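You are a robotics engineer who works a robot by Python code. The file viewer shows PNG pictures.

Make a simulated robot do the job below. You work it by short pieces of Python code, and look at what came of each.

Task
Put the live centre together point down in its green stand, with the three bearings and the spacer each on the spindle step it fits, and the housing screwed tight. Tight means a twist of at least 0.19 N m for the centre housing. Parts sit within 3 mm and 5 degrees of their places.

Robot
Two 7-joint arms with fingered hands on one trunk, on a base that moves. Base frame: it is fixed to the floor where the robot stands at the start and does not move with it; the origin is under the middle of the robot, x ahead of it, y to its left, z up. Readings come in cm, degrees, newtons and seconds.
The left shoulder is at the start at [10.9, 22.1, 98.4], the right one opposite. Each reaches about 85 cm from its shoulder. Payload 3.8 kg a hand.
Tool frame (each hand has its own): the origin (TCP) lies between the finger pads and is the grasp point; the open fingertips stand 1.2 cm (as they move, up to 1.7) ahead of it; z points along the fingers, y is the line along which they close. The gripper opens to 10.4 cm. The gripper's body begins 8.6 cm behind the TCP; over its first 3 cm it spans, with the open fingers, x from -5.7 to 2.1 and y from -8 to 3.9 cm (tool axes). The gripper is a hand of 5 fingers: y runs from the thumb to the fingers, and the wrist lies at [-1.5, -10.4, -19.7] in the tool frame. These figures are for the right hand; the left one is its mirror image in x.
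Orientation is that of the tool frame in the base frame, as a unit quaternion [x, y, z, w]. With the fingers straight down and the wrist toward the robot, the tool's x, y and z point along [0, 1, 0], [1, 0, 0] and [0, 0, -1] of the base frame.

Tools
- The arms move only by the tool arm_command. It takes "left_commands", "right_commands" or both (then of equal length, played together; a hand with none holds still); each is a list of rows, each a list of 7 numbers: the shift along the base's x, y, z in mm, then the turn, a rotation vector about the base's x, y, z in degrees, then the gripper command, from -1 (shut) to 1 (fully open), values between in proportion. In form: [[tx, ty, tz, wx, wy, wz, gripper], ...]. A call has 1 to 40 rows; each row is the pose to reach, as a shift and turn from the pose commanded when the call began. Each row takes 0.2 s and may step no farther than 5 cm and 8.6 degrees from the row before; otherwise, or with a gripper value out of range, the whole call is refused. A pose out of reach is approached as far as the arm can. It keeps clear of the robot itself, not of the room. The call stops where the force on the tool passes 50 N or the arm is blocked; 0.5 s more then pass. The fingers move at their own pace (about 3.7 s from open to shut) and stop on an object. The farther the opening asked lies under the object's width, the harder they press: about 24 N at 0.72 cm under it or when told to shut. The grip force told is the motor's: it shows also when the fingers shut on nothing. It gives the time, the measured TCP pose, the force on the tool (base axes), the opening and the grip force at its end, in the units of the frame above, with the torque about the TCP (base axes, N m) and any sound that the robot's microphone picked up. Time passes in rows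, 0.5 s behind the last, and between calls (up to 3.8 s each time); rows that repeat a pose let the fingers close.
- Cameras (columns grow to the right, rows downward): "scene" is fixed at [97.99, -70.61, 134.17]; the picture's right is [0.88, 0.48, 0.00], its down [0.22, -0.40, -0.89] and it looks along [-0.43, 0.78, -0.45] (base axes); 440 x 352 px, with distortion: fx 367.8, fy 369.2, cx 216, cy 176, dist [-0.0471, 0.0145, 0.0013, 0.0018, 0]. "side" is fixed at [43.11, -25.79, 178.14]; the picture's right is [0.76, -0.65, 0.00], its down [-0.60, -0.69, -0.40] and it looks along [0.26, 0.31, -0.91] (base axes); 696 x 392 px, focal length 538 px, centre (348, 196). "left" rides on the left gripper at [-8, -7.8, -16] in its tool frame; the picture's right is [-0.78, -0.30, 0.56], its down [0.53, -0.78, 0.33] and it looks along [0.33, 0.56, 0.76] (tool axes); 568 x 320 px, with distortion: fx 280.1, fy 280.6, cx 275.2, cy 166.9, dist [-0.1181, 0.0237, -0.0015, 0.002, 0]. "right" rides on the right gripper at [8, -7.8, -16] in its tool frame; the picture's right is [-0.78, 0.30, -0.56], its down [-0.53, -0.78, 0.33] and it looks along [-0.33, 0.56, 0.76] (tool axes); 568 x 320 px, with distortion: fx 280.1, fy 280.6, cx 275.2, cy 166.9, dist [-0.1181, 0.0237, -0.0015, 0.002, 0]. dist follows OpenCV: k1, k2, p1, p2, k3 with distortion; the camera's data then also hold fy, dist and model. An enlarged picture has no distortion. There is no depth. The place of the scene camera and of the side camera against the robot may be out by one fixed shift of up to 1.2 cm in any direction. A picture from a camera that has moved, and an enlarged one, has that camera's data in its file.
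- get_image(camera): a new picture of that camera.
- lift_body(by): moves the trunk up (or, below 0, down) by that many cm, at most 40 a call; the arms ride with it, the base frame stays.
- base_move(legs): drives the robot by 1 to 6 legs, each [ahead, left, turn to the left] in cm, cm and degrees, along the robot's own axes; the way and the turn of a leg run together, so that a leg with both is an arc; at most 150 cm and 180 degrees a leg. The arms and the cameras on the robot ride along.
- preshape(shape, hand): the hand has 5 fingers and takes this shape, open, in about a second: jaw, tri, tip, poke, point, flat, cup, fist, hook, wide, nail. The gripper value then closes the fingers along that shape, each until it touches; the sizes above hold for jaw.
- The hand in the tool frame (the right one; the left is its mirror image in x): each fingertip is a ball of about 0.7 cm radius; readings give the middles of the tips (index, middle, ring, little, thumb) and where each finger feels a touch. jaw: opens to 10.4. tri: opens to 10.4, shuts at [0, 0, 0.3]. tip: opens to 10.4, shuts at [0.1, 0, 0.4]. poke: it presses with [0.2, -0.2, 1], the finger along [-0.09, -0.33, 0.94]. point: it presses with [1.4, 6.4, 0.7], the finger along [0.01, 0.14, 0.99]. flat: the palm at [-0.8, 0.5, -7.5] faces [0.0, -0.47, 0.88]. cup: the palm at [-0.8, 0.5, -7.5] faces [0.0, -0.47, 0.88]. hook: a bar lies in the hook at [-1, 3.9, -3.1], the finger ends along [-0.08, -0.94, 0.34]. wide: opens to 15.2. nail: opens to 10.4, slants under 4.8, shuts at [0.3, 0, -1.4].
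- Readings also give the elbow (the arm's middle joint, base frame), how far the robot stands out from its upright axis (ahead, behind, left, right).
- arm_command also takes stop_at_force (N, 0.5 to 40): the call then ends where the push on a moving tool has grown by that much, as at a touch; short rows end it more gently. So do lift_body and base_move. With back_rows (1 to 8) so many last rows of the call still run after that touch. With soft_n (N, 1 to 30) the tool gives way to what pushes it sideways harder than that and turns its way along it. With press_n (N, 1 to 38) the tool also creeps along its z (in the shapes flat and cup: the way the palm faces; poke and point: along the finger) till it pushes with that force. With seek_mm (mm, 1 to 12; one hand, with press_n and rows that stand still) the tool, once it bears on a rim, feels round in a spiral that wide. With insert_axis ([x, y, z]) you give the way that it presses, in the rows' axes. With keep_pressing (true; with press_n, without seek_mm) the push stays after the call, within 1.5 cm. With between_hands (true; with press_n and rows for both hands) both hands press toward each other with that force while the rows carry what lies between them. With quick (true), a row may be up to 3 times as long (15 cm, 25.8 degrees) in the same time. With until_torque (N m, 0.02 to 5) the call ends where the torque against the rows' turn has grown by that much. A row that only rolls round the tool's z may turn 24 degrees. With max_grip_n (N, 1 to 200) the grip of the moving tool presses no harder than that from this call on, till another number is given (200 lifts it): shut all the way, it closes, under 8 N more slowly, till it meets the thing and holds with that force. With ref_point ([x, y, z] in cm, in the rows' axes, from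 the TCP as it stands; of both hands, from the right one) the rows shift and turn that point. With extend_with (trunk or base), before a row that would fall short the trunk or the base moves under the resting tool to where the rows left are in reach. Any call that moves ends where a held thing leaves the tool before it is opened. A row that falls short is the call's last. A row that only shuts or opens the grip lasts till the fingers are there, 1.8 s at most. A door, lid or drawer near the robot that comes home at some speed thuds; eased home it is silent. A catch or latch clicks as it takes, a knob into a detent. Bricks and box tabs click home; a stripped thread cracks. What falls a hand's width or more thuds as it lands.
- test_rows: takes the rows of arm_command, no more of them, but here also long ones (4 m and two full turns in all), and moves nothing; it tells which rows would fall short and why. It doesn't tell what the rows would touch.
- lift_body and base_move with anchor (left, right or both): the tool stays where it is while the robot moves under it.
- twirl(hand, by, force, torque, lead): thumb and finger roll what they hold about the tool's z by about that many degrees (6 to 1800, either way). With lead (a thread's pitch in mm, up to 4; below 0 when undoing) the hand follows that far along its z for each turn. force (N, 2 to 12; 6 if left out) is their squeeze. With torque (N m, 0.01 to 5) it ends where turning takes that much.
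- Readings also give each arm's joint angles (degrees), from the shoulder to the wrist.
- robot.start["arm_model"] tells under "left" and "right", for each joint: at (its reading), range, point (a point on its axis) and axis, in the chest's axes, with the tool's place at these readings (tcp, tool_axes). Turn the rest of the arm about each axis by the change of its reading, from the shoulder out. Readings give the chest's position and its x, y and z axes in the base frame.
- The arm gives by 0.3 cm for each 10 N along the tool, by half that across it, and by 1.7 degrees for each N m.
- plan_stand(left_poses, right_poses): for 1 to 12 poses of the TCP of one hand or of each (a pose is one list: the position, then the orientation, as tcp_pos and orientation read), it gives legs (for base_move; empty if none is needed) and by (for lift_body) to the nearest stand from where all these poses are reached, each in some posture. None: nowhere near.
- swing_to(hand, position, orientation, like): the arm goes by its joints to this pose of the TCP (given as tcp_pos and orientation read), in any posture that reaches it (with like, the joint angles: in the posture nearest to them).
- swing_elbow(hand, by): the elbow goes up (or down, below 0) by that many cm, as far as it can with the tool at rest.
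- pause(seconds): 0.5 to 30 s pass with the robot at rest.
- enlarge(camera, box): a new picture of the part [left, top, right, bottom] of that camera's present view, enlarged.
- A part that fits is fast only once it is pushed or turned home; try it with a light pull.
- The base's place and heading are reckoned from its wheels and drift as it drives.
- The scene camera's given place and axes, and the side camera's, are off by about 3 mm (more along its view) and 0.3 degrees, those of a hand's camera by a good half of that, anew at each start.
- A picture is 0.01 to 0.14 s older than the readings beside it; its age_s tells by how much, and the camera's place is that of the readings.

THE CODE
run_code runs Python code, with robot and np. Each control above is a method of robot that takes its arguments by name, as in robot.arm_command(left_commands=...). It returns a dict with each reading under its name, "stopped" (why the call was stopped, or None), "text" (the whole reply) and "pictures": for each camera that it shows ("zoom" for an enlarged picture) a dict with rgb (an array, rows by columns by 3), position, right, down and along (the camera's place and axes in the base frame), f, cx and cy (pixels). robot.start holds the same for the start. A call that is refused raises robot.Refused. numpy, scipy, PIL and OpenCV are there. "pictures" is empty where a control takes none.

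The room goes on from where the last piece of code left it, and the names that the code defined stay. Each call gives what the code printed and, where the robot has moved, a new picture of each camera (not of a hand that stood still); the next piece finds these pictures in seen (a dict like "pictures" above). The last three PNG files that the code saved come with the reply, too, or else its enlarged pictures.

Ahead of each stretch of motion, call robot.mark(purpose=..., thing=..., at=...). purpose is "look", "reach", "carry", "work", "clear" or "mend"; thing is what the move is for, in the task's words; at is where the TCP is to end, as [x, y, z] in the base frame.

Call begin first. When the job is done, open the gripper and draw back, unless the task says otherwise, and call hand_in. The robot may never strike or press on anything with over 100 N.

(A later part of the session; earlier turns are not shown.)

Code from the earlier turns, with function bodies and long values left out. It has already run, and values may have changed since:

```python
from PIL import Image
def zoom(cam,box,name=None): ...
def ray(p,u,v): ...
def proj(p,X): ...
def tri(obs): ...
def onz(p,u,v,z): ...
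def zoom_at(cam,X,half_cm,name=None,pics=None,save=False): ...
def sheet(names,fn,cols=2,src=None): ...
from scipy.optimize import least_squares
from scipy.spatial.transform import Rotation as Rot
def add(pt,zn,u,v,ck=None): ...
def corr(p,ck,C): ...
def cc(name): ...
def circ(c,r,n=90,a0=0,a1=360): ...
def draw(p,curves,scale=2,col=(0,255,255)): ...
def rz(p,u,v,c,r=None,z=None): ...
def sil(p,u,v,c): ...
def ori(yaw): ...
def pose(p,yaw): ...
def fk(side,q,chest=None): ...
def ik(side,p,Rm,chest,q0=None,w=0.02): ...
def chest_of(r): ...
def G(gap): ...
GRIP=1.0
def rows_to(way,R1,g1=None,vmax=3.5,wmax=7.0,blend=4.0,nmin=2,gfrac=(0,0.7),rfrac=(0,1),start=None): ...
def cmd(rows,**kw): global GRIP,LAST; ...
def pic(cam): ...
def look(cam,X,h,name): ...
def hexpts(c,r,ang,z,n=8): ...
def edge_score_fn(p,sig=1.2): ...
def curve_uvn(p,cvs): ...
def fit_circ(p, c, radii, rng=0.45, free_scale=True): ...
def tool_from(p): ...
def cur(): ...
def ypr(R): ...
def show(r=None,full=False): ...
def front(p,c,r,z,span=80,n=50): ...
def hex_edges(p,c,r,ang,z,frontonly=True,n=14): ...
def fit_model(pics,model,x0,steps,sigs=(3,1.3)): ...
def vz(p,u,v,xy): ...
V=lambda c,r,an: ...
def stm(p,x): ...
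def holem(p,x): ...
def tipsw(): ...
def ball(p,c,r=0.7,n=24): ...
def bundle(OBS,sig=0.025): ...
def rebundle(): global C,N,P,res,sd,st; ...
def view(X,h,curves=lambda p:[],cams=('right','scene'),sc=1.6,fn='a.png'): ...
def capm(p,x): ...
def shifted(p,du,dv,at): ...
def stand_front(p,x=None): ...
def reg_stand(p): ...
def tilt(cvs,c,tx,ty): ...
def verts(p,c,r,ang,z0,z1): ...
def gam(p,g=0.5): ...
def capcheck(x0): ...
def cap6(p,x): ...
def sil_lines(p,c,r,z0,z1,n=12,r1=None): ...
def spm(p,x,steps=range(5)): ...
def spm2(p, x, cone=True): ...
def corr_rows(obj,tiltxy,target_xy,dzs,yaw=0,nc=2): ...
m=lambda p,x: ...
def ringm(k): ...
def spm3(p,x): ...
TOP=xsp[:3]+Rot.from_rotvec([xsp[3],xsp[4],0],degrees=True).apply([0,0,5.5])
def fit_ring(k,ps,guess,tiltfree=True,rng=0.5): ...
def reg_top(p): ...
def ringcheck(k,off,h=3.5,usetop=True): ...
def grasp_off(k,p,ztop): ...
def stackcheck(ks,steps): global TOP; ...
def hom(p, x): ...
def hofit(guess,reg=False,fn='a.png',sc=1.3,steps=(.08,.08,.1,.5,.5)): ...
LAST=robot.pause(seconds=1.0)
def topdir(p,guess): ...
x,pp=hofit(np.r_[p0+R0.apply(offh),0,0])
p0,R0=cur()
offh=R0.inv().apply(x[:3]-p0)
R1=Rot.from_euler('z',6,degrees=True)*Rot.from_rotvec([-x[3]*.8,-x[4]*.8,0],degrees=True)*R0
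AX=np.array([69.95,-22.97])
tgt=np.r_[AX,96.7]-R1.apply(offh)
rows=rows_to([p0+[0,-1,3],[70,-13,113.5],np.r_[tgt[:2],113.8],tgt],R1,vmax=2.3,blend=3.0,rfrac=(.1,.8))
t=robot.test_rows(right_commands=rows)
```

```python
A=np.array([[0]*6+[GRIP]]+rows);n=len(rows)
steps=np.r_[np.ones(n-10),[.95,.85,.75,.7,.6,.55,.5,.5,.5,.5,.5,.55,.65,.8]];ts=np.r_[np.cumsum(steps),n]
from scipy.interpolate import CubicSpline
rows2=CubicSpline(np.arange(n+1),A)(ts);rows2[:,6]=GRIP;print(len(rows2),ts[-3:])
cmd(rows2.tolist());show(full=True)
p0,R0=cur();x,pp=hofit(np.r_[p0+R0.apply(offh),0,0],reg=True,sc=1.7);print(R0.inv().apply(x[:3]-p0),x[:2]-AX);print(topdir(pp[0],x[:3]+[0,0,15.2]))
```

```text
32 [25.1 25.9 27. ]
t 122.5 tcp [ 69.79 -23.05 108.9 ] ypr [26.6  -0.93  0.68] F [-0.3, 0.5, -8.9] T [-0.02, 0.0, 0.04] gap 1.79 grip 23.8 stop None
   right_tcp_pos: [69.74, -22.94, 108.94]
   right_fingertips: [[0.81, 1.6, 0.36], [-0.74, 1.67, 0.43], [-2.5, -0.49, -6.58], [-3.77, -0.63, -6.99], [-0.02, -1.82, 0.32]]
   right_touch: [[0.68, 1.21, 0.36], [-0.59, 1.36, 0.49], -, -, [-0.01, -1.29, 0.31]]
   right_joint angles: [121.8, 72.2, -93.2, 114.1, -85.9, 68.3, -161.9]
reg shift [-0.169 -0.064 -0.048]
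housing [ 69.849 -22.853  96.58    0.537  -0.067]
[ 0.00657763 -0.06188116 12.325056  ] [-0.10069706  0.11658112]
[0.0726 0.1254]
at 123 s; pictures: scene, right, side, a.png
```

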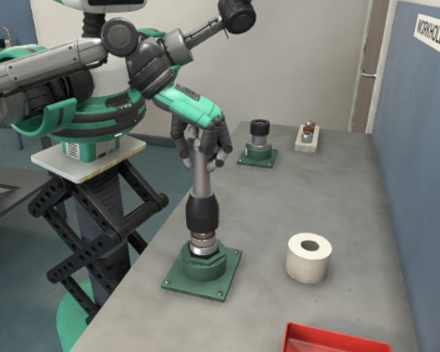

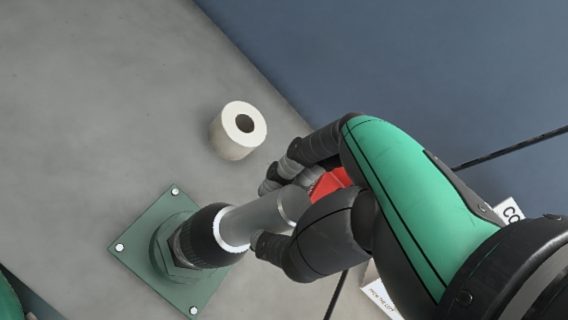

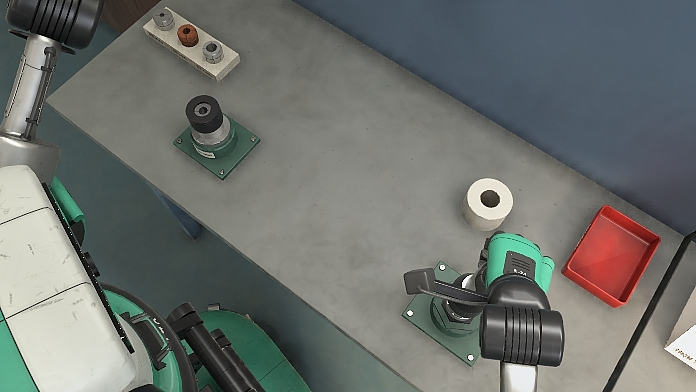

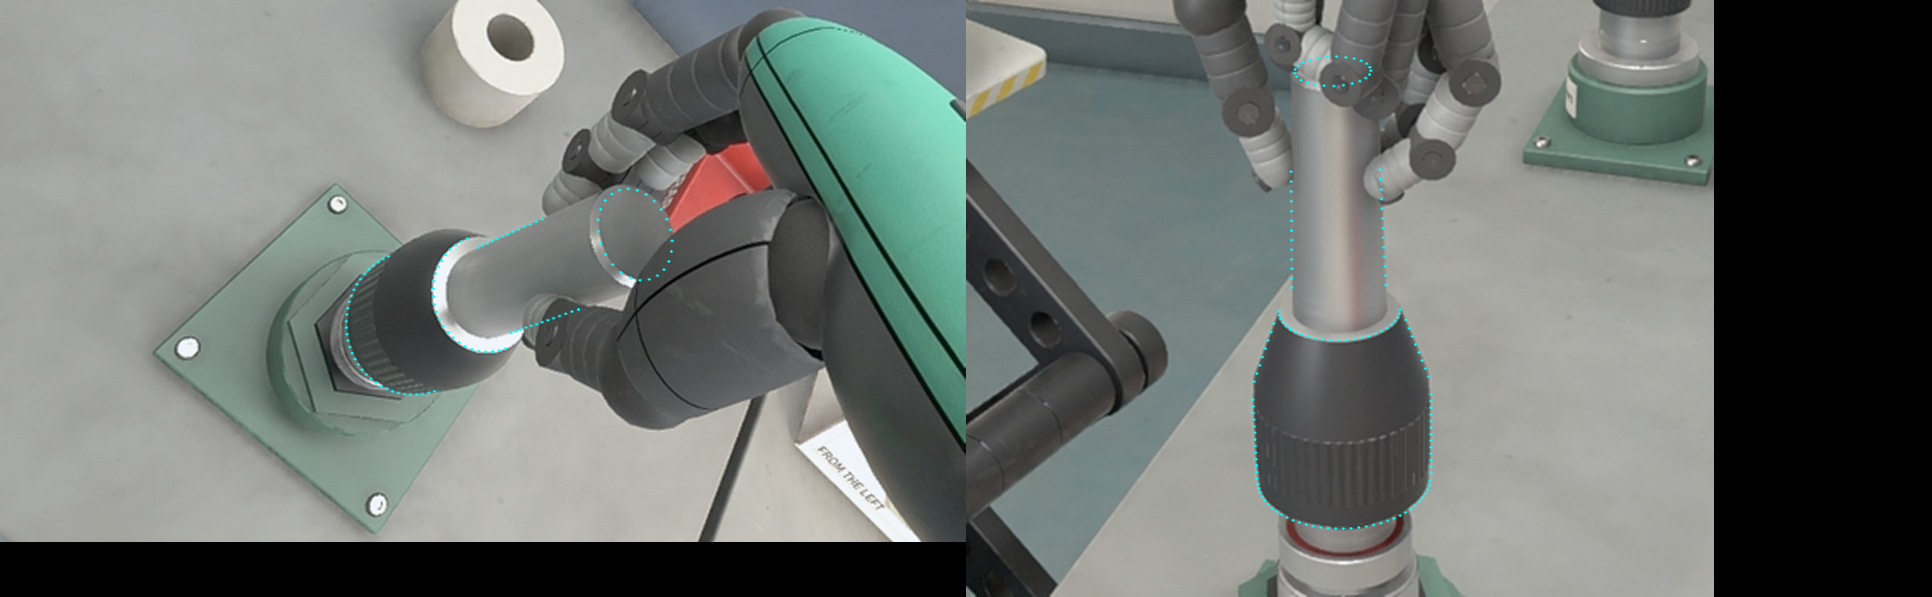

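```python
offh=R0.inv().apply(x[:3]-[-.169,-.064,-.048]-p0)
rows=corr_rows(x[:3],x[3:]*0.6,AX,[-.25,-.6,-1.0,-1.35,-1.6,-1.85,-2.1,-2.4,-2.7,-3.0,-3.25,-3.45,-3.62,-3.8,-4.0,-4.2,-4.4])
cmd(rows,stop_at_force=5);show(full=True)
p0,R0=cur();x,pp=hofit(np.r_[p0+R0.apply(offh),0,0],reg=True,sc=1.3);print(R0.inv().apply(x[:3]-p0),x[:2]-AX)
p=look('scene',np.r_[AX,93.5],4,'g');Image.fromarray(draw(gam(p,.7),[],1.5)).save('b.png')
```

```text
shift [ 0.109 -0.047  0.001] turn [-0.32  0.04  0.  ]
t 126.4 tcp [ 69.89 -23.05 104.38] ypr [26.53 -0.83  0.24] F [0.2, -0.6, -10.4] T [-0.01, 0.03, -0.02] gap 1.78 grip 24.0 stop None
   right_tcp_pos: [69.79, -23.04, 104.57]
   right_fingertips: [[0.88, 1.68, 0.4], [-0.74, 1.67, 0.43], [-2.5, -0.49, -6.58], [-3.77, -0.63, -6.99], [-0.02, -1.82, 0.32]]
   right_touch: [[0.82, 1.29, 0.38], [-0.55, 1.29, 0.5], -, -, [-0.03, -1.32, 0.41]]
   right_joint angles: [117.2, 74.0, -95.2, 116.9, -90.7, 63.3, -161.0]
reg shift [-0.043 -0.104 -0.004]
housing [ 69.921 -22.901  92.106   0.266   0.421]
[ 0.06688457 -0.08395815 12.27480604] [-0.02890689  0.06930008]
at 126 s; pictures: scene, right, side, a.png, b.png
```

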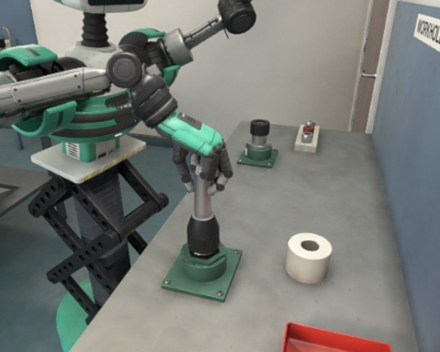

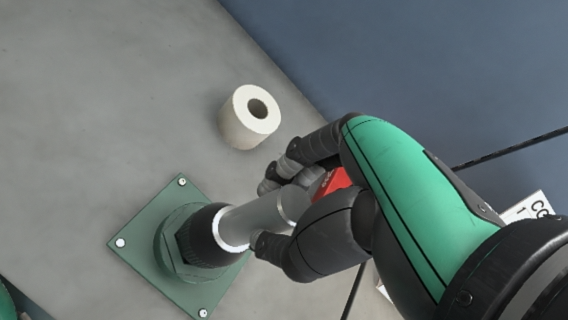

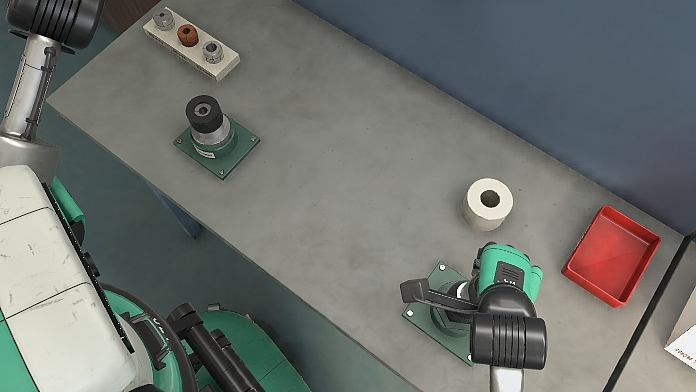

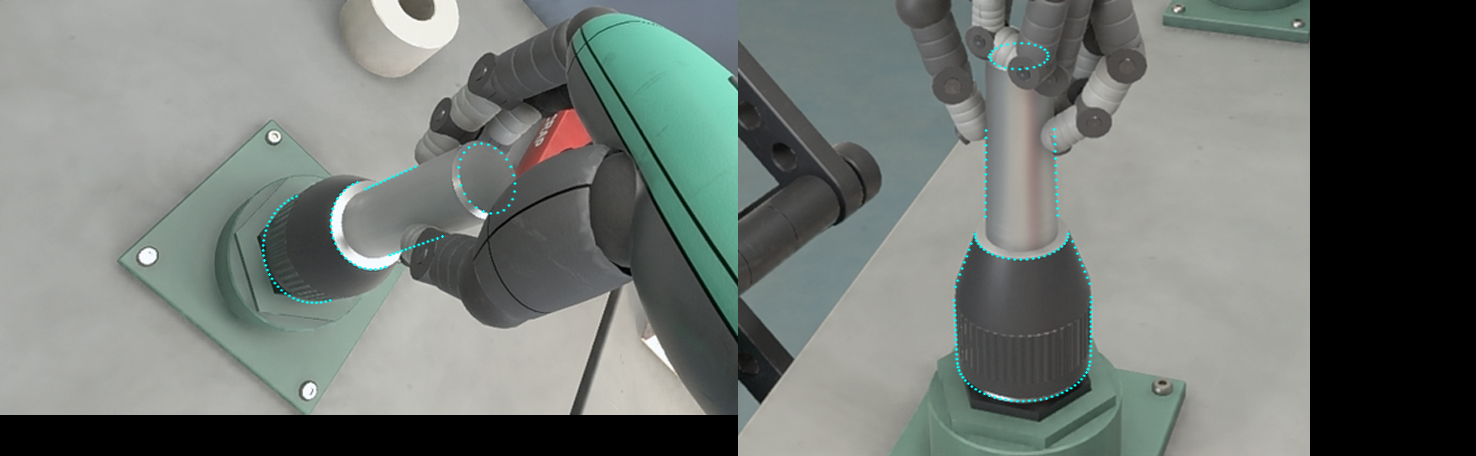

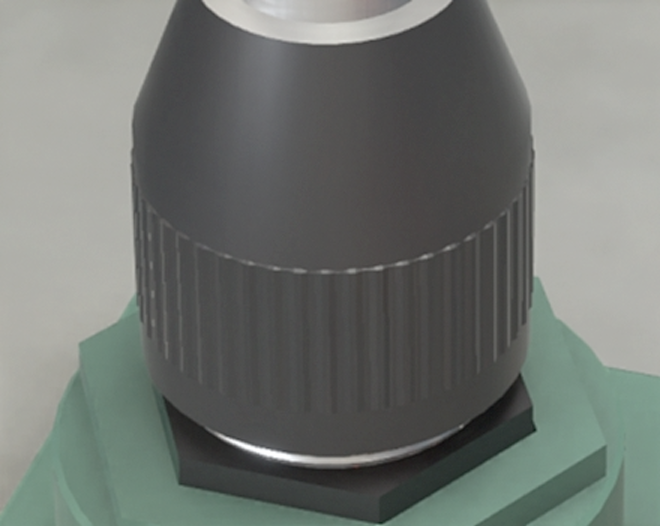

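```python
cmd([[0,-.1*min(i,3),-1.0*i,0,0,0,GRIP] for i in range(1,9)],stop_at_force=9);show(full=True)
def hz(save='b.png'):
    # housing height from the scene camera, on the stand's axis
    p=gam(look('scene',np.r_[AX,95],5,'g'),.7);d=np.array([.862,.507,0])
    def m(p,y):
        b=np.r_[AX,y[0]]+d*y[1];return [front(p,b,2.0,b[2]+6.7,90,50),front(p,b,2.98,b[2]+.03,85,50)]+sil_lines(p,b,3.0,b[2]+.2,b[2]+3.4,15)+sil_lines(p,b,2.93,b[2]+4.1,b[2]+6.3,15,2.18)
    y=fit_model([p],m,[91.9,0],[.1,.05],sigs=(5,2,1.1));print('housing bottom z',y.round(3))
    Image.fromarray(draw(p,[c[::3] for c in m(p,y)],1.6)).save(save);return y
y=hz()
```

```text
t 128.0 tcp [ 69.86 -23.04 104.35] ypr [26.53 -0.86  0.22] F [2.1, -0.5, -6.6] T [0.01, 0.04, -0.04] gap 1.79 grip 23.7 stop stopped in row 6 (right hand): the force on the tool changed by as much as was asked; the commanded pose now lies on the row's line, as far along as the tool got
   right_tcp_pos: [69.76, -23.03, 104.54]
   right_fingertips: [[0.88, 1.68, 0.4], [-0.74, 1.67, 0.43], [-2.5, -0.49, -6.58], [-3.77, -0.63, -6.99], [-0.02, -1.82, 0.32]]
   right_touch: [[0.83, 1.27, 0.39], [-0.51, 1.36, 0.54], -, -, [0.01, -1.3, 0.32]]
   right_joint angles: [117.0, 74.1, -95.0, 117.0, -90.8, 63.4, -160.9]
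   stopped in row 6 (right hand): the force on the tool changed by as much as was asked; the commanded pose now lies on the row's line, as far along as the tool got
housing bottom z [92.133  0.043]
at 128 s; pictures: scene, side, b.png
```

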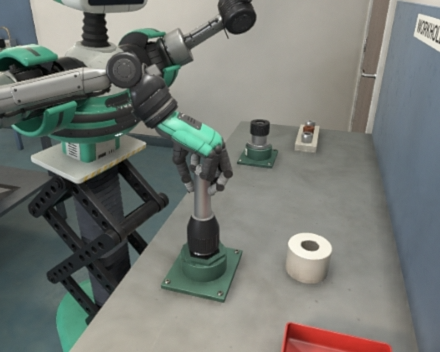

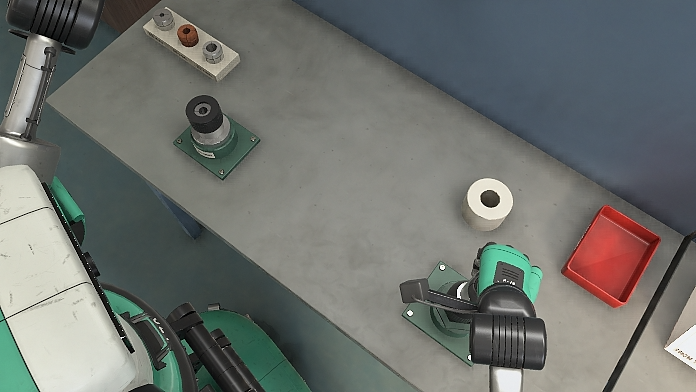

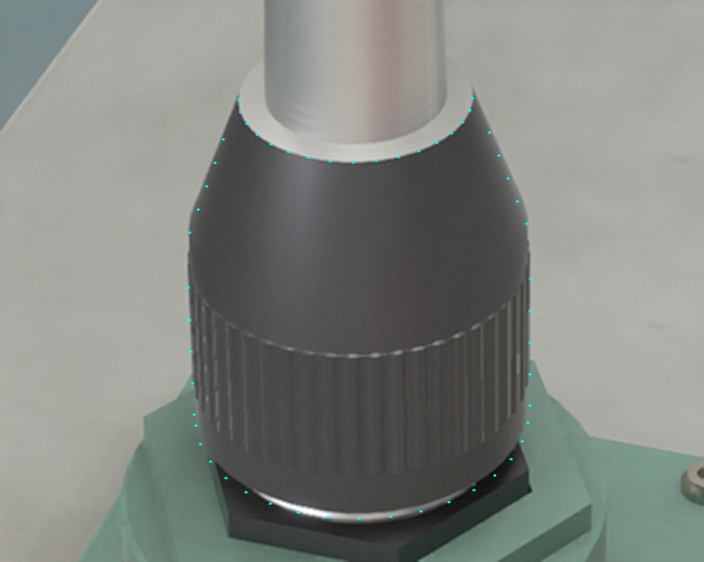

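```python
print([l for l in LAST['text'].split('\n') if 'allow' in l or 'elbow' in l])
rows=[[0,0,0,0,0,-8.0*i,GRIP] for i in range(1,27)]
print(robot.test_rows(right_commands=rows)['text'])
ch=chest_of(LAST);q=LAST['right_joint angles']
for yaw in range(26,-200,-20):
    q,e,pts=ik('right',np.array([69.9,-23,104.4]),ori(yaw).as_matrix(),ch,q)
    print(yaw,q.round(0),round(e,2),pts[3].round(0),pts[5].round(0))
```

```text
['left_elbow: [48.14, 33.37, 128.71]', 'right_elbow: [35.48, -49.61, 118.29]', "right joints allow a turn about the tool's z of: [340.0, 0.0]"]
every row is in reach
right fingertips at the last pose, as now bent (base frame): [[68.1, -23.9, 104.0], [68.2, -22.2, 104.0], [70.4, -20.6, 111.0], [70.6, -19.4, 111.4], [71.6, -23.1, 104.1]]
26 [  99.   73.  -75.  117.  -95.   69. -160.] 0.0 [ 37. -49. 116.] [ 61. -29. 124.]
6 [ 106.   71.  -82.  121. -106.   76. -133.] 0.0 [ 38. -49. 117.] [ 60. -26. 124.]
-14 [ 114.   66.  -91.  122. -112.   86. -110.] 0.0 [ 40. -48. 119.] [ 59. -22. 124.]
-34 [ 123.   58. -101.  119. -111.   95.  -88.] 0.0 [ 42. -46. 122.] [ 60. -18. 124.]
-54 [ 131.   49. -112.  114. -103.  101.  -68.] 0.0 [ 44. -42. 126.] [ 63. -15. 124.]
-74 [ 136.   40. -119.  106.  -92.  104.  -51.] 0.0 [ 45. -39. 128.] [ 66. -13. 124.]
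-94 [ 137.   32. -125.   96.  -80.  107.  -36.] 0.0 [ 47. -36. 130.] [ 69. -12. 124.]
-114 [ 136.   27. -128.   86.  -69.  111.  -23.] 0.0 [ 48. -33. 130.] [ 73. -13. 124.]
-134 [ 133.   24. -129.   77.  -59.  115.   -9.] 0.0 [ 49. -32. 129.] [ 76. -14. 124.]
-154 [ 133.   22. -134.   69.  -46.  115.    4.] 0.0 [ 49. -31. 129.] [ 79. -17. 124.]
-174 [ 130.   24. -134.   64.  -38.  115.   21.] 0.0 [ 50. -32. 128.] [ 80. -20. 124.]
-194 [ 123.   32. -119.   63.  -40.  115.   44.] 0.0 [ 50. -36. 125.] [ 80. -24. 124.]
at 128 s; pictures: scene, side
```

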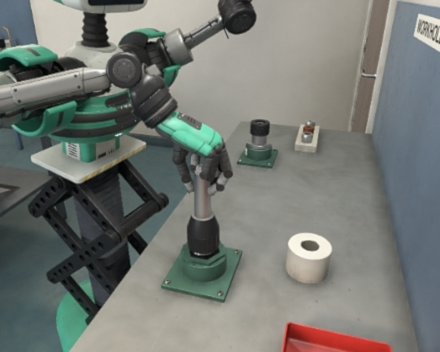

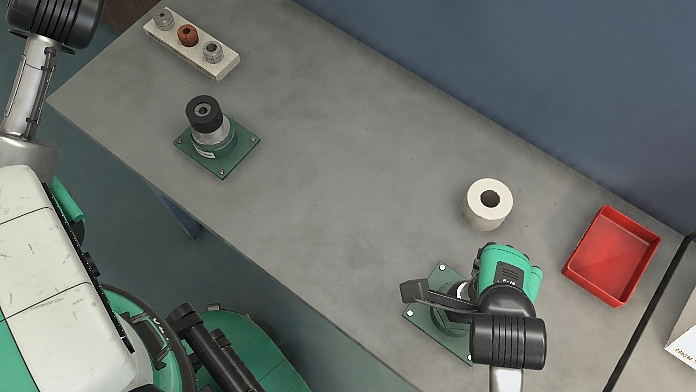

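```python
robot.mark(purpose="work",thing="centre housing",at=[69.9,-23.0,104.1])
p0,R0=cur();ref=R0.apply([0.03,0.13,0])
ang=np.r_[4,np.arange(12,173,8),177,180]
rows=[[0,0,float(-1.5*min(1,(i+1)/3)-1.0*a/180),0,0,float(-a),GRIP] for i,a in enumerate(ang)]
cmd(rows,until_torque=0.3,ref_point=[float(v) for v in ref]);show(full=True)
y=hz()
```

```text
t 133.1 tcp [ 70.01 -22.86 104.38] ypr [-153.49   -0.64    0.37] F [-1.5, -0.5, -1.5] T [-0.03, 0.02, 0.02] gap 1.77 grip 23.6 stop None
   right_tcp_pos: [70.03, -22.91, 104.44]
   right_fingertips: [[0.88, 1.68, 0.4], [-0.9, 1.75, 0.39], [-2.5, -0.49, -6.58], [-3.77, -0.63, -6.99], [-0.08, -1.74, 0.25]]
   right_touch: [[0.69, 1.34, 0.36], [-0.85, 1.28, 0.45], -, -, [-0.09, -1.34, 0.29]]
   right_joint angles: [132.2, 21.4, -134.4, 68.1, -46.8, 115.8, 3.5]
housing bottom z [92.062  0.025]
at 133 s; pictures: scene, right, side, b.png
```

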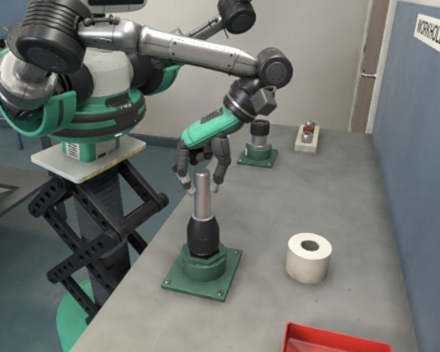

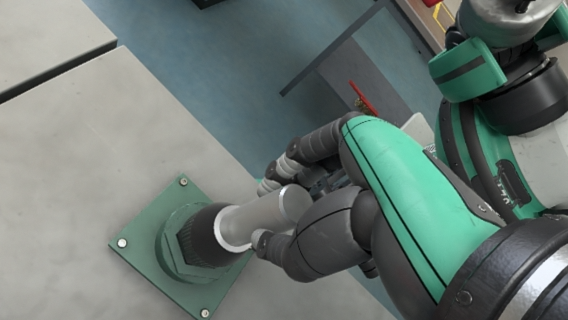

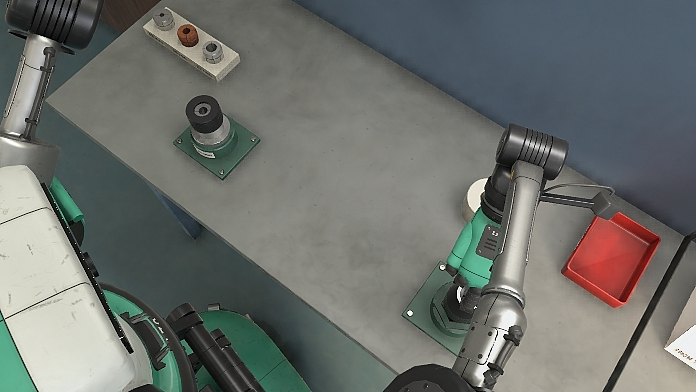

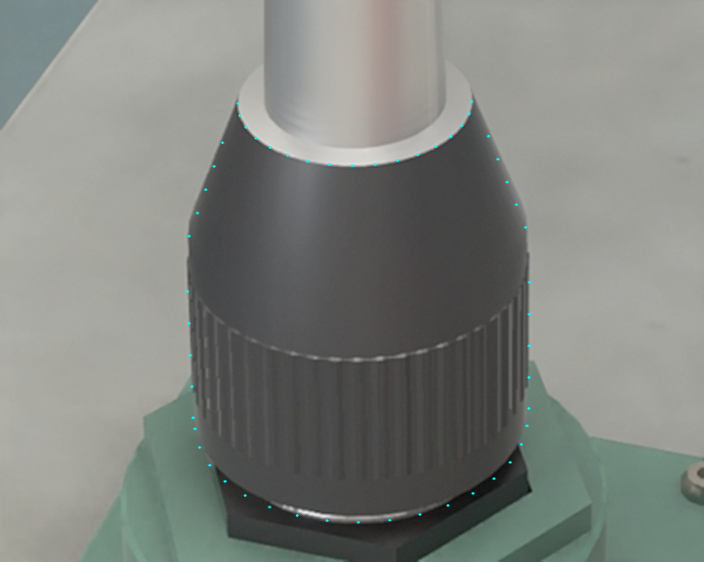

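```python
def roll_rows(total,step,g,z):
    n=int(np.ceil(abs(total)/step))+1
    w=np.ones(n);w[0]=w[-1]=.5;a=np.cumsum(w)/w.sum()*total
    return [[0,0,0,*[float(v) for v in z*ai],g] for ai in a]
def back_and_grip(target_yaw=24):
    p0,R0=cur();yw=ypr(R0)[0];tot=(target_yaw-yw)%360;z=np.array([0,0,1.])
    rr=roll_rows(min(tot,179),15,G(4.0),z)
    rows=[[0,0,0,0,0,0,G(4.0)]]+rr
    cmd(rows);show()
back_and_grip()
def shank_off():
    p0,R0=cur();top=np.r_[AX,y[0]+15.2];p=look('right',top,3,'g');c=fit_circ(p,top,[1.18],free_scale=False)[2];o=R0.inv().apply(c-p0);print('shank top in tool',o.round(2));return o
o=shank_off();y=hz()
```

```text
t 138.9 tcp [ 69.86 -22.83 104.06] ypr [23.89 -0.57  0.21] F [-0.9, 0.4, 0.4] T [0.02, 0.01, -0.01] gap 3.92 grip 0.1 stop None
shank top in tool [-0.09  0.09 -3.2 ]
housing bottom z [92.062  0.023]
at 139 s; pictures: scene, right, side, b.png
```

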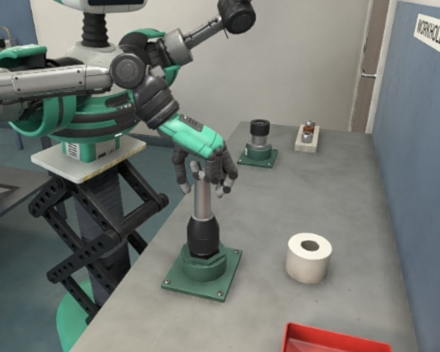

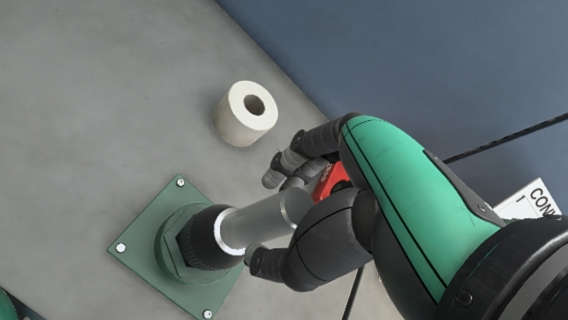

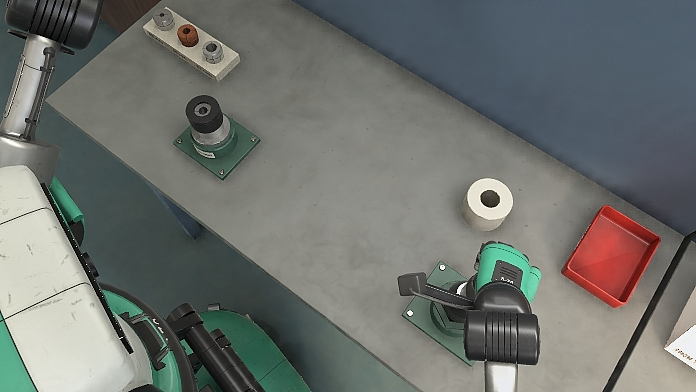

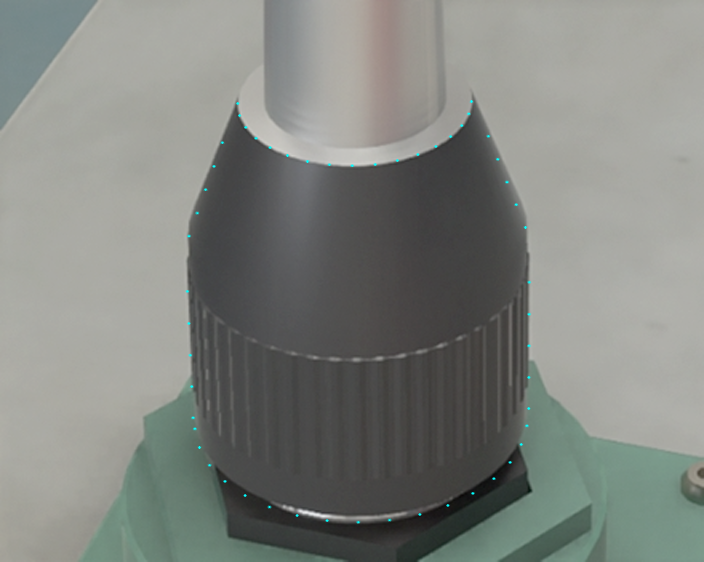

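```python
def stroke(total=178,step=12,tq=0.3):
    cmd([[0,0,0,0,0,0,G(0.8)]],max_grip_n=24);show()
    assert LAST['right_gripper_force']>12 and np.hypot(*LAST['right_wrist_force'][:2])<8
    rows=roll_rows(-total,step,GRIP,np.array([0,0,1.]))
    cmd(rows,until_torque=tq);show()
    print([l for l in LAST['text'].split('\n') if 'sound' in l or 'heard' in l])
for k in range(3):
    zb=y[0]
    if k: back_and_grip()
    stroke();y=hz()
    if LAST['stopped'] or zb-y[0]<0.04 or abs(LAST['right_ft_torque'][2])>0.1: break
```

```text
t 140.9 tcp [ 69.84 -22.84 104.04] ypr [23.89 -0.55  0.21] F [-1.3, -0.1, 0.7] T [0.03, -0.02, -0.02] gap 1.56 grip 23.9 stop None
t 144.6 tcp [ 69.87 -22.97 104.08] ypr [-153.95   -0.91    0.79] F [-3.6, -0.6, 0.6] T [-0.03, -0.01, 0.03] gap 1.52 grip 24.0 stop None
[]
housing bottom z [92.03   0.128]
at 145 s; pictures: scene, right, side, b.png
```

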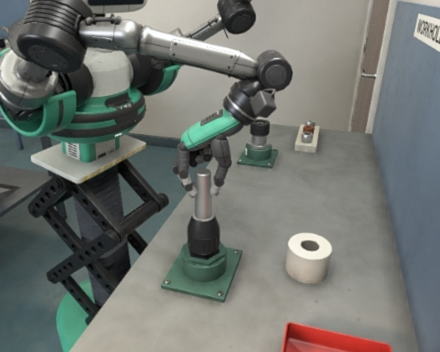

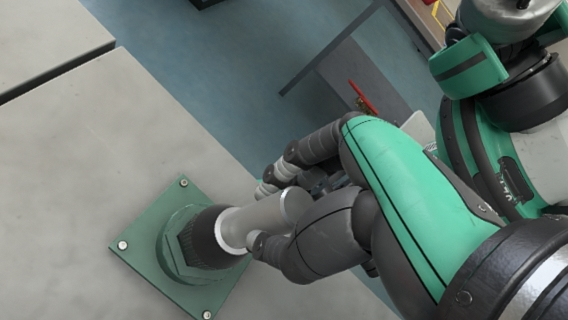

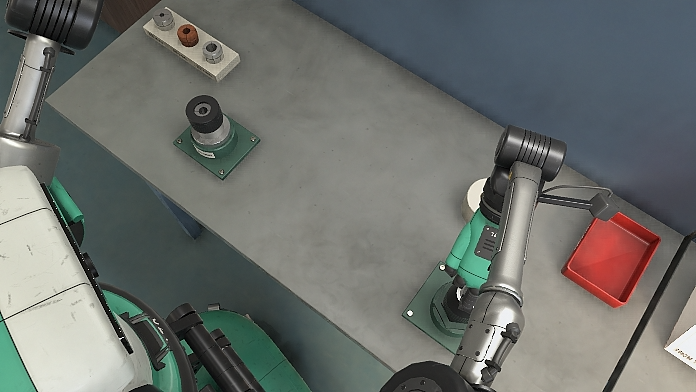

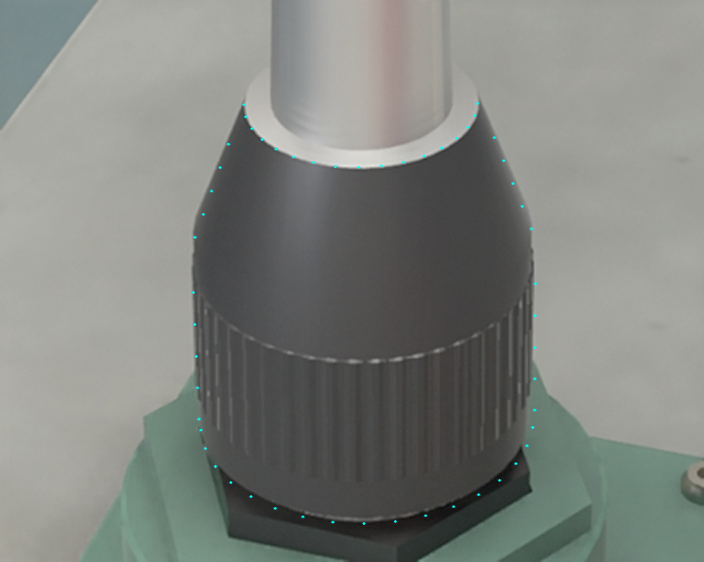

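```python
show(full=True)
def touch_centre(R=1.37):
    T=np.array([t for t in LAST['right_touch'] if t is not None and not isinstance(t,str)],float)
    F=np.array(LAST['right_fingertips'])[[0,1,4]]
    c1=least_squares(lambda c:np.linalg.norm(T[:,:2]-c,axis=1)-R,[0,0]).x
    c2=least_squares(lambda c:np.linalg.norm(F[:,:2]-c,axis=1)-R-.45,[0,0]).x
    return c1.round(2),c2.round(2)
print(LAST['right_touch'])
try: print(touch_centre())
except Exception as e: print(e)
o=shank_off()
ps=view(np.r_[AX,105],4,sc=1.3)
```

```text
t 144.6 tcp [ 69.87 -22.97 104.08] ypr [-153.95   -0.91    0.79] F [-3.6, -0.6, 0.6] T [-0.03, -0.01, 0.03] gap 1.52 grip 24.0 stop None
   right_tcp_pos: [69.98, -22.99, 104.1]
   right_fingertips: [[0.98, 1.4, 0.45], [-1.01, 1.44, 0.37], [-2.45, -0.54, -6.47], [-3.61, -0.59, -6.99], [0.19, -2.03, 0.24]]
   right_touch: [[0.71, 1.16, 0.43], [-0.78, 1.15, 0.35], -, -, [0.2, -1.52, 0.25]]
   right_joint angles: [132.6, 20.8, -135.9, 68.2, -45.9, 115.0, 3.6]
[[0.71, 1.16, 0.43], [-0.78, 1.15, 0.35], None, None, [0.2, -1.52, 0.25]]
(array([-0.  , -0.06]), array([-0.03, -0.15]))
shank top in tool [-0.07  0.2  -3.15]
at 145 s; pictures: a.png
```

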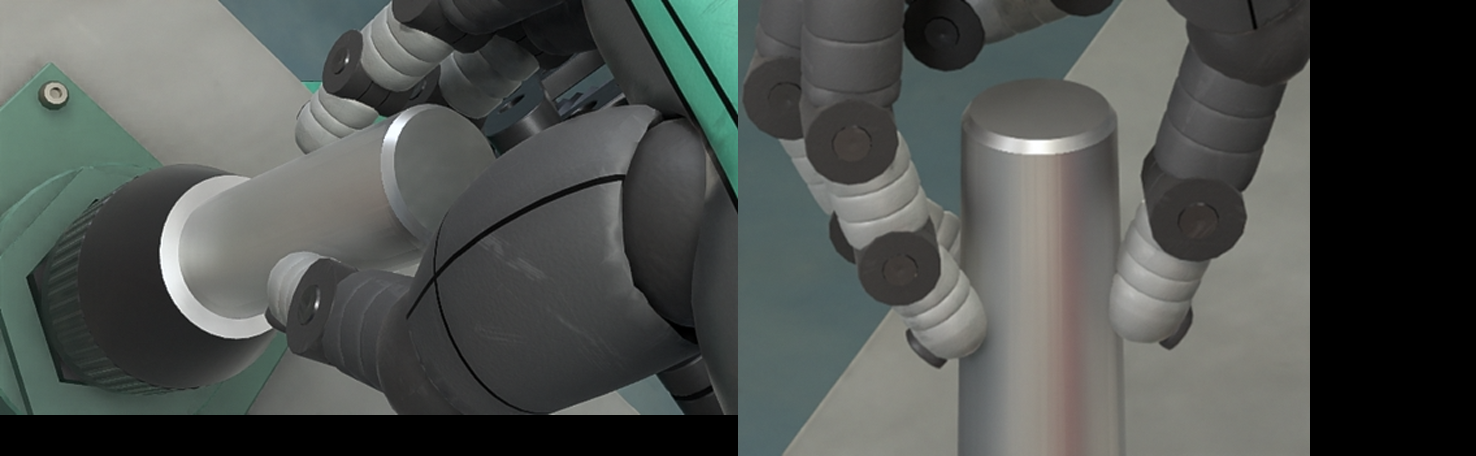

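```python
def back_and_grip(target_yaw=24,shift=(0,0,0)):
    p0,R0=cur();yw=ypr(R0)[0];tot=(target_yaw-yw)%360;z=np.array([0,0,1.])
    rr=roll_rows(min(tot,179),15,G(3.8),z)
    for r in rr: r[:3]=[float(v) for v in shift]
    cmd([[0,0,0,0,0,0,G(3.8)]]+rr);show()
back_and_grip(shift=(-1.3,-.4,0));y=hz()
for k in range(2):
    zb=y[0]
    stroke();print(touch_centre())
    if LAST['stopped'] or abs(LAST['right_ft_torque'][2])>0.1 or np.hypot(*LAST['right_wrist_force'][:2])>4.5: y=hz();break
    back_and_grip();y=hz()
    if zb-y[0]<0.04: break
```

```text
t 149.4 tcp [ 69.67 -22.83 104.1 ] ypr [23.7  -0.96  0.38] F [0.0, 0.1, 0.2] T [0.0, -0.03, 0.01] gap 3.91 grip 0.0 stop None
housing bottom z [92.002  0.072]
t 150.8 tcp [ 69.63 -22.84 104.06] ypr [23.71 -1.    0.39] F [-2.4, 0.9, -0.6] T [-0.02, 0.03, 0.03] gap 1.95 grip 23.4 stop None
t 154.4 tcp [ 69.98 -23.   103.94] ypr [-154.41   -0.65    0.23] F [2.5, 0.4, -0.4] T [0.01, 0.05, 0.06] gap 1.86 grip 23.7 stop None
[]
(array([-0.08,  0.13]), array([0.  , 0.08]))
t 158.5 tcp [ 70.03 -22.99 104.16] ypr [24.28 -1.19 -0.01] F [-0.3, 0.2, 0.5] T [-0.02, 0.0, 0.01] gap 3.89 grip 0.0 stop None
housing bottom z [91.906  0.069]
t 159.9 tcp [ 69.8  -23.01 103.93] ypr [24.24 -1.11  0.17] F [-2.3, -0.1, 0.6] T [0.01, -0.03, 0.02] gap 1.69 grip 24.1 stop None
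t 163.6 tcp [ 69.89 -22.99 104.08] ypr [-153.89   -0.61    0.61] F [2.5, -0.9, 0.3] T [-0.01, 0.05, 0.01] gap 1.65 grip 23.6 stop None
[]
(array([-0.03, -0.  ]), array([ 0.  , -0.04]))
t 167.6 tcp [ 69.9  -22.85 104.16] ypr [24.23 -1.07 -0.03] F [-0.6, 0.4, -0.1] T [-0.05, 0.01, -0.02] gap 3.82 grip 0.2 stop None
housing bottom z [91.833  0.065]
at 168 s; pictures: scene, right, side, b.png
```

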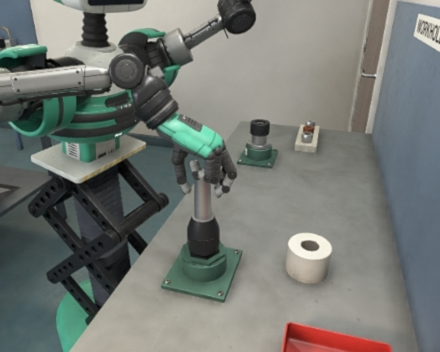

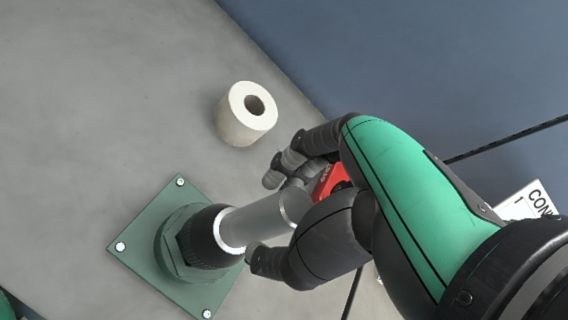

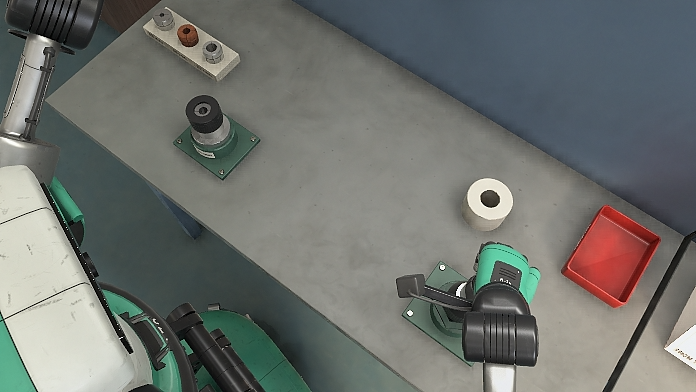

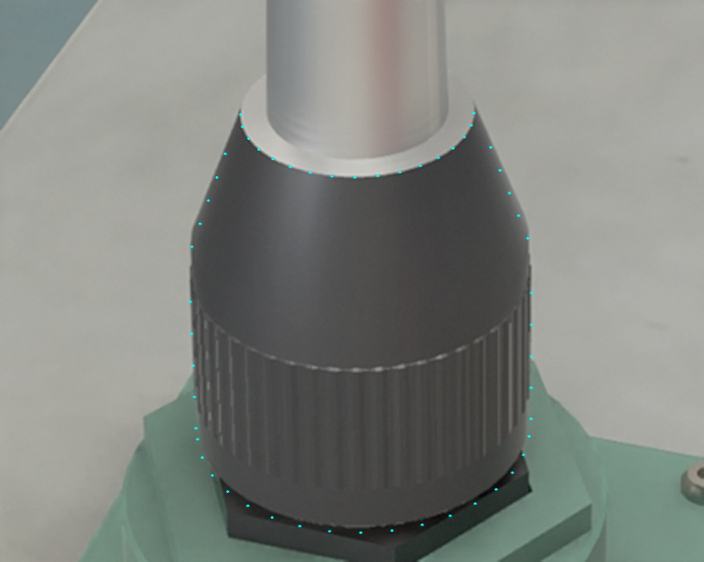

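```python
for k in range(2):
    zb=y[0]
    stroke(step=12 if k==0 else 8.5)
    if LAST['stopped'] or abs(LAST['right_ft_torque'][2])>0.1 or np.hypot(*LAST['right_wrist_force'][:2])>4.5 or k==1: y=hz();break
    back_and_grip();y=hz()
    if zb-y[0]<0.04: break
show(full=True)
```

```text
t 169.0 tcp [ 69.75 -22.91 103.93] ypr [24.05 -0.97  0.12] F [-1.7, -1.2, 0.0] T [0.03, -0.01, 0.01] gap 2.11 grip 24.1 stop None
t 173.2 tcp [ 69.87 -23.05 104.01] ypr [-153.96   -1.11    0.35] F [1.4, -1.0, -2.0] T [0.03, -0.03, -0.02] gap 1.95 grip 24.3 stop None
[]
t 178.1 tcp [ 69.98 -22.92 104.23] ypr [24.26 -0.99  0.1 ] F [0.6, 0.4, 0.4] T [-0.01, 0.01, 0.02] gap 3.79 grip 0.0 stop None
housing bottom z [91.765  0.063]
t 179.5 tcp [ 69.73 -23.   104.18] ypr [24.15 -0.83  0.2 ] F [-1.0, -1.5, 0.0] T [-0.02, 0.01, -0.03] gap 1.94 grip 23.6 stop None
t 184.4 tcp [ 69.93 -22.94 104.  ] ypr [-154.1    -0.58    0.25] F [2.4, 1.6, 0.0] T [0.02, 0.0, 0.0] gap 1.8 grip 24.0 stop None
[]
housing bottom z [91.693  0.06 ]
t 184.4 tcp [ 69.93 -22.94 104.  ] ypr [-154.1    -0.58    0.25] F [2.4, 1.6, 0.0] T [0.02, 0.0, 0.0] gap 1.8 grip 24.0 stop None
   right_tcp_pos: [69.93, -22.95, 104.03]
   right_fingertips: [[0.93, 1.5, 0.47], [-0.91, 1.64, 0.44], [-2.47, -0.42, -6.65], [-3.62, -0.55, -7.11], [-0.05, -1.75, 0.35]]
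   right_touch: [[0.7, 1.3, 0.43], [-0.7, 1.31, 0.43], -, -, [0.08, -1.41, 0.21]]
   right_joint angles: [132.4, 21.3, -135.2, 68.4, -46.0, 115.1, 3.8]
at 184 s; pictures: scene, right, side, b.png
```

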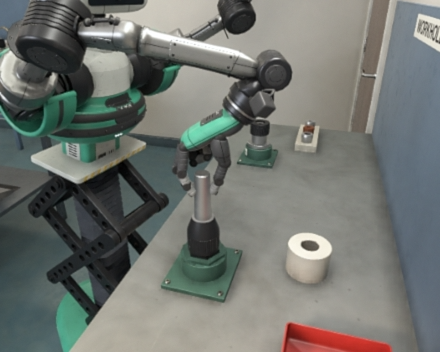

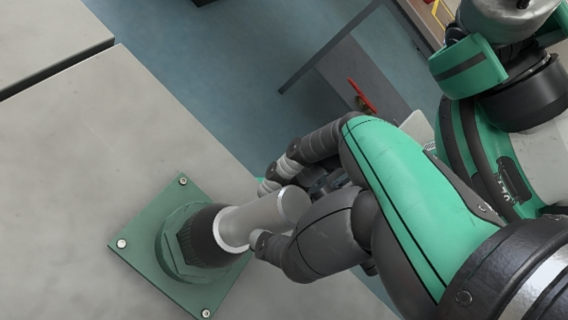

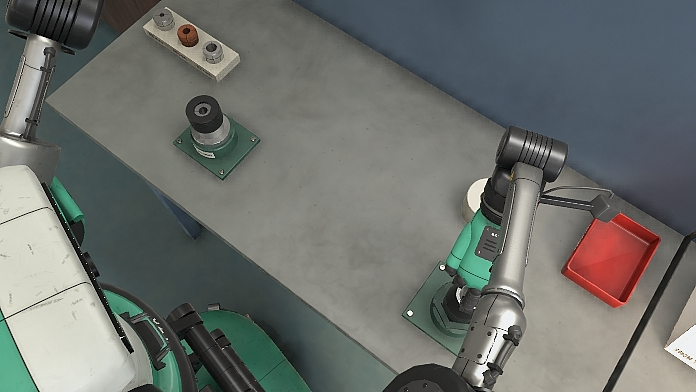

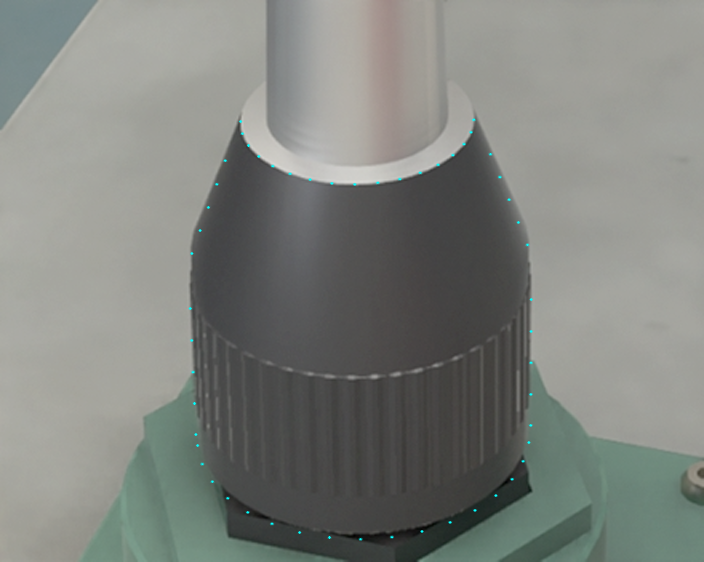

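```python
back_and_grip(target_yaw=-10)
cmd([[0,0,0,0,0,0,-1]],max_grip_n=200);show(full=True)
K0=look('scene',np.r_[AX,94],3.6,'k')
cmd(roll_rows(-70,5,GRIP,np.array([0,0,1.])),until_torque=0.27);show(full=True)
y=hz()
```

```text
t 188.2 tcp [ 69.97 -23.01 104.08] ypr [-9.9  -0.72 -0.09] F [0.0, -0.5, -0.3] T [0.01, 0.01, -0.02] gap 3.67 grip 0.1 stop None
t 189.8 tcp [ 69.8  -22.94 104.06] ypr [-9.63 -0.69 -0.04] F [-1.4, -0.5, 0.4] T [0.0, 0.0, -0.01] gap 1.85 grip 24.0 stop None
   right_tcp_pos: [69.84, -23.0, 104.22]
   right_mean force: [-0.49, -0.15, 0.15]
   right_fingertips: [[0.84, 1.67, 0.43], [-1.03, 1.67, 0.33], [-2.58, -0.69, -6.1], [-3.61, -0.74, -6.69], [-0.07, -1.88, 0.26]]
   right_touch: [[0.68, 1.22, 0.45], [-0.83, 1.31, 0.49], -, -, [-0.12, -1.3, 0.33]]
   right_joint angles: [141.5, 63.9, -121.7, 122.6, -105.5, 71.9, -110.6]
t 193.8 tcp [ 69.86 -22.97 104.07] ypr [-79.64  -0.67   0.28] F [0.4, 1.9, -0.1] T [0.0, -0.01, 0.02] gap 1.69 grip 24.8 stop None
   right_tcp_pos: [69.85, -22.83, 104.22]
   right_fingertips: [[0.81, 1.69, 0.43], [-1.02, 1.56, 0.4], [-2.49, -0.49, -6.7], [-3.71, -0.48, -7.01], [-0.07, -1.88, 0.26]]
   right_touch: [[0.57, 1.36, 0.45], [-0.86, 1.29, 0.4], -, -, [0.07, -1.32, 0.33]]
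   right_joint angles: [136.6, 37.0, -121.8, 103.2, -88.6, 104.7, -46.2]
housing bottom z [91.663  0.06 ]
at 194 s; pictures: scene, right, side, b.png
```

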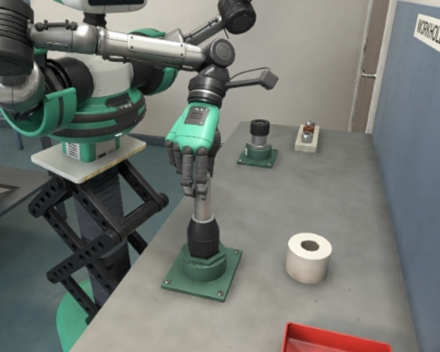

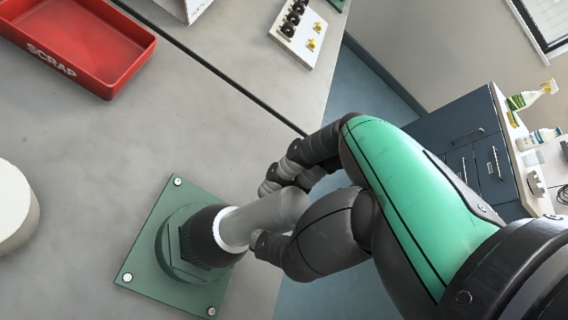

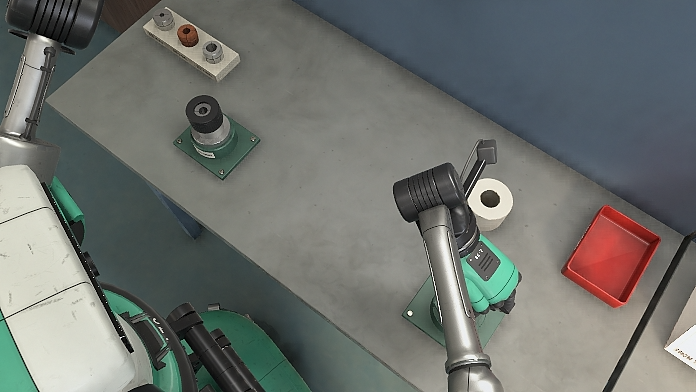

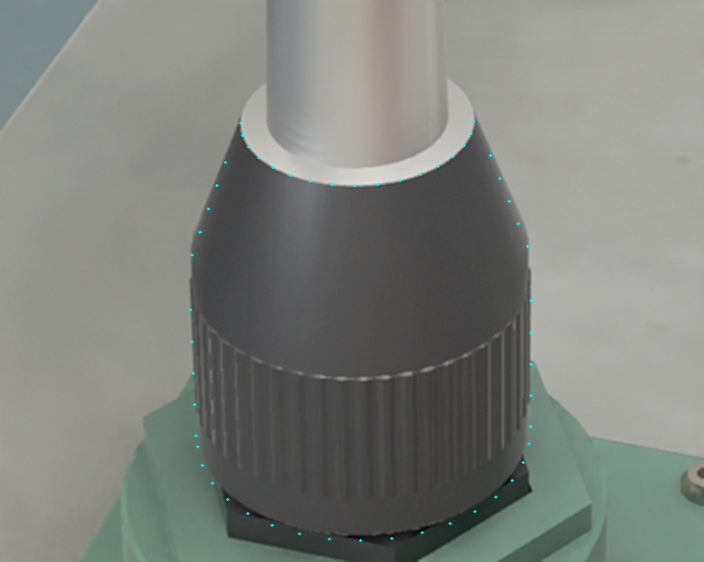

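```python
cmd(roll_rows(-75,6,GRIP,np.array([0,0,1.])),until_torque=0.27);show(full=True)
y=hz()
```

```text
t 196.9 tcp [ 69.84 -23.   104.  ] ypr [-154.73   -1.04    0.05] F [1.3, 2.5, -0.1] T [0.01, 0.04, 0.04] gap 1.67 grip 24.0 stop None
   right_tcp_pos: [69.84, -22.81, 104.19]
   right_fingertips: [[1.06, 1.64, 0.37], [-0.75, 1.59, 0.4], [-2.52, -0.46, -6.55], [-3.71, -0.48, -7.01], [-0.07, -1.88, 0.26]]
   right_touch: [[0.79, 1.15, 0.39], [-0.64, 1.21, 0.43], -, -, [0.03, -1.41, 0.3]]
   right_joint angles: [132.2, 21.4, -135.1, 68.1, -45.6, 115.5, 4.2]
housing bottom z [91.633  0.058]
at 197 s; pictures: scene, right, side, b.png
```

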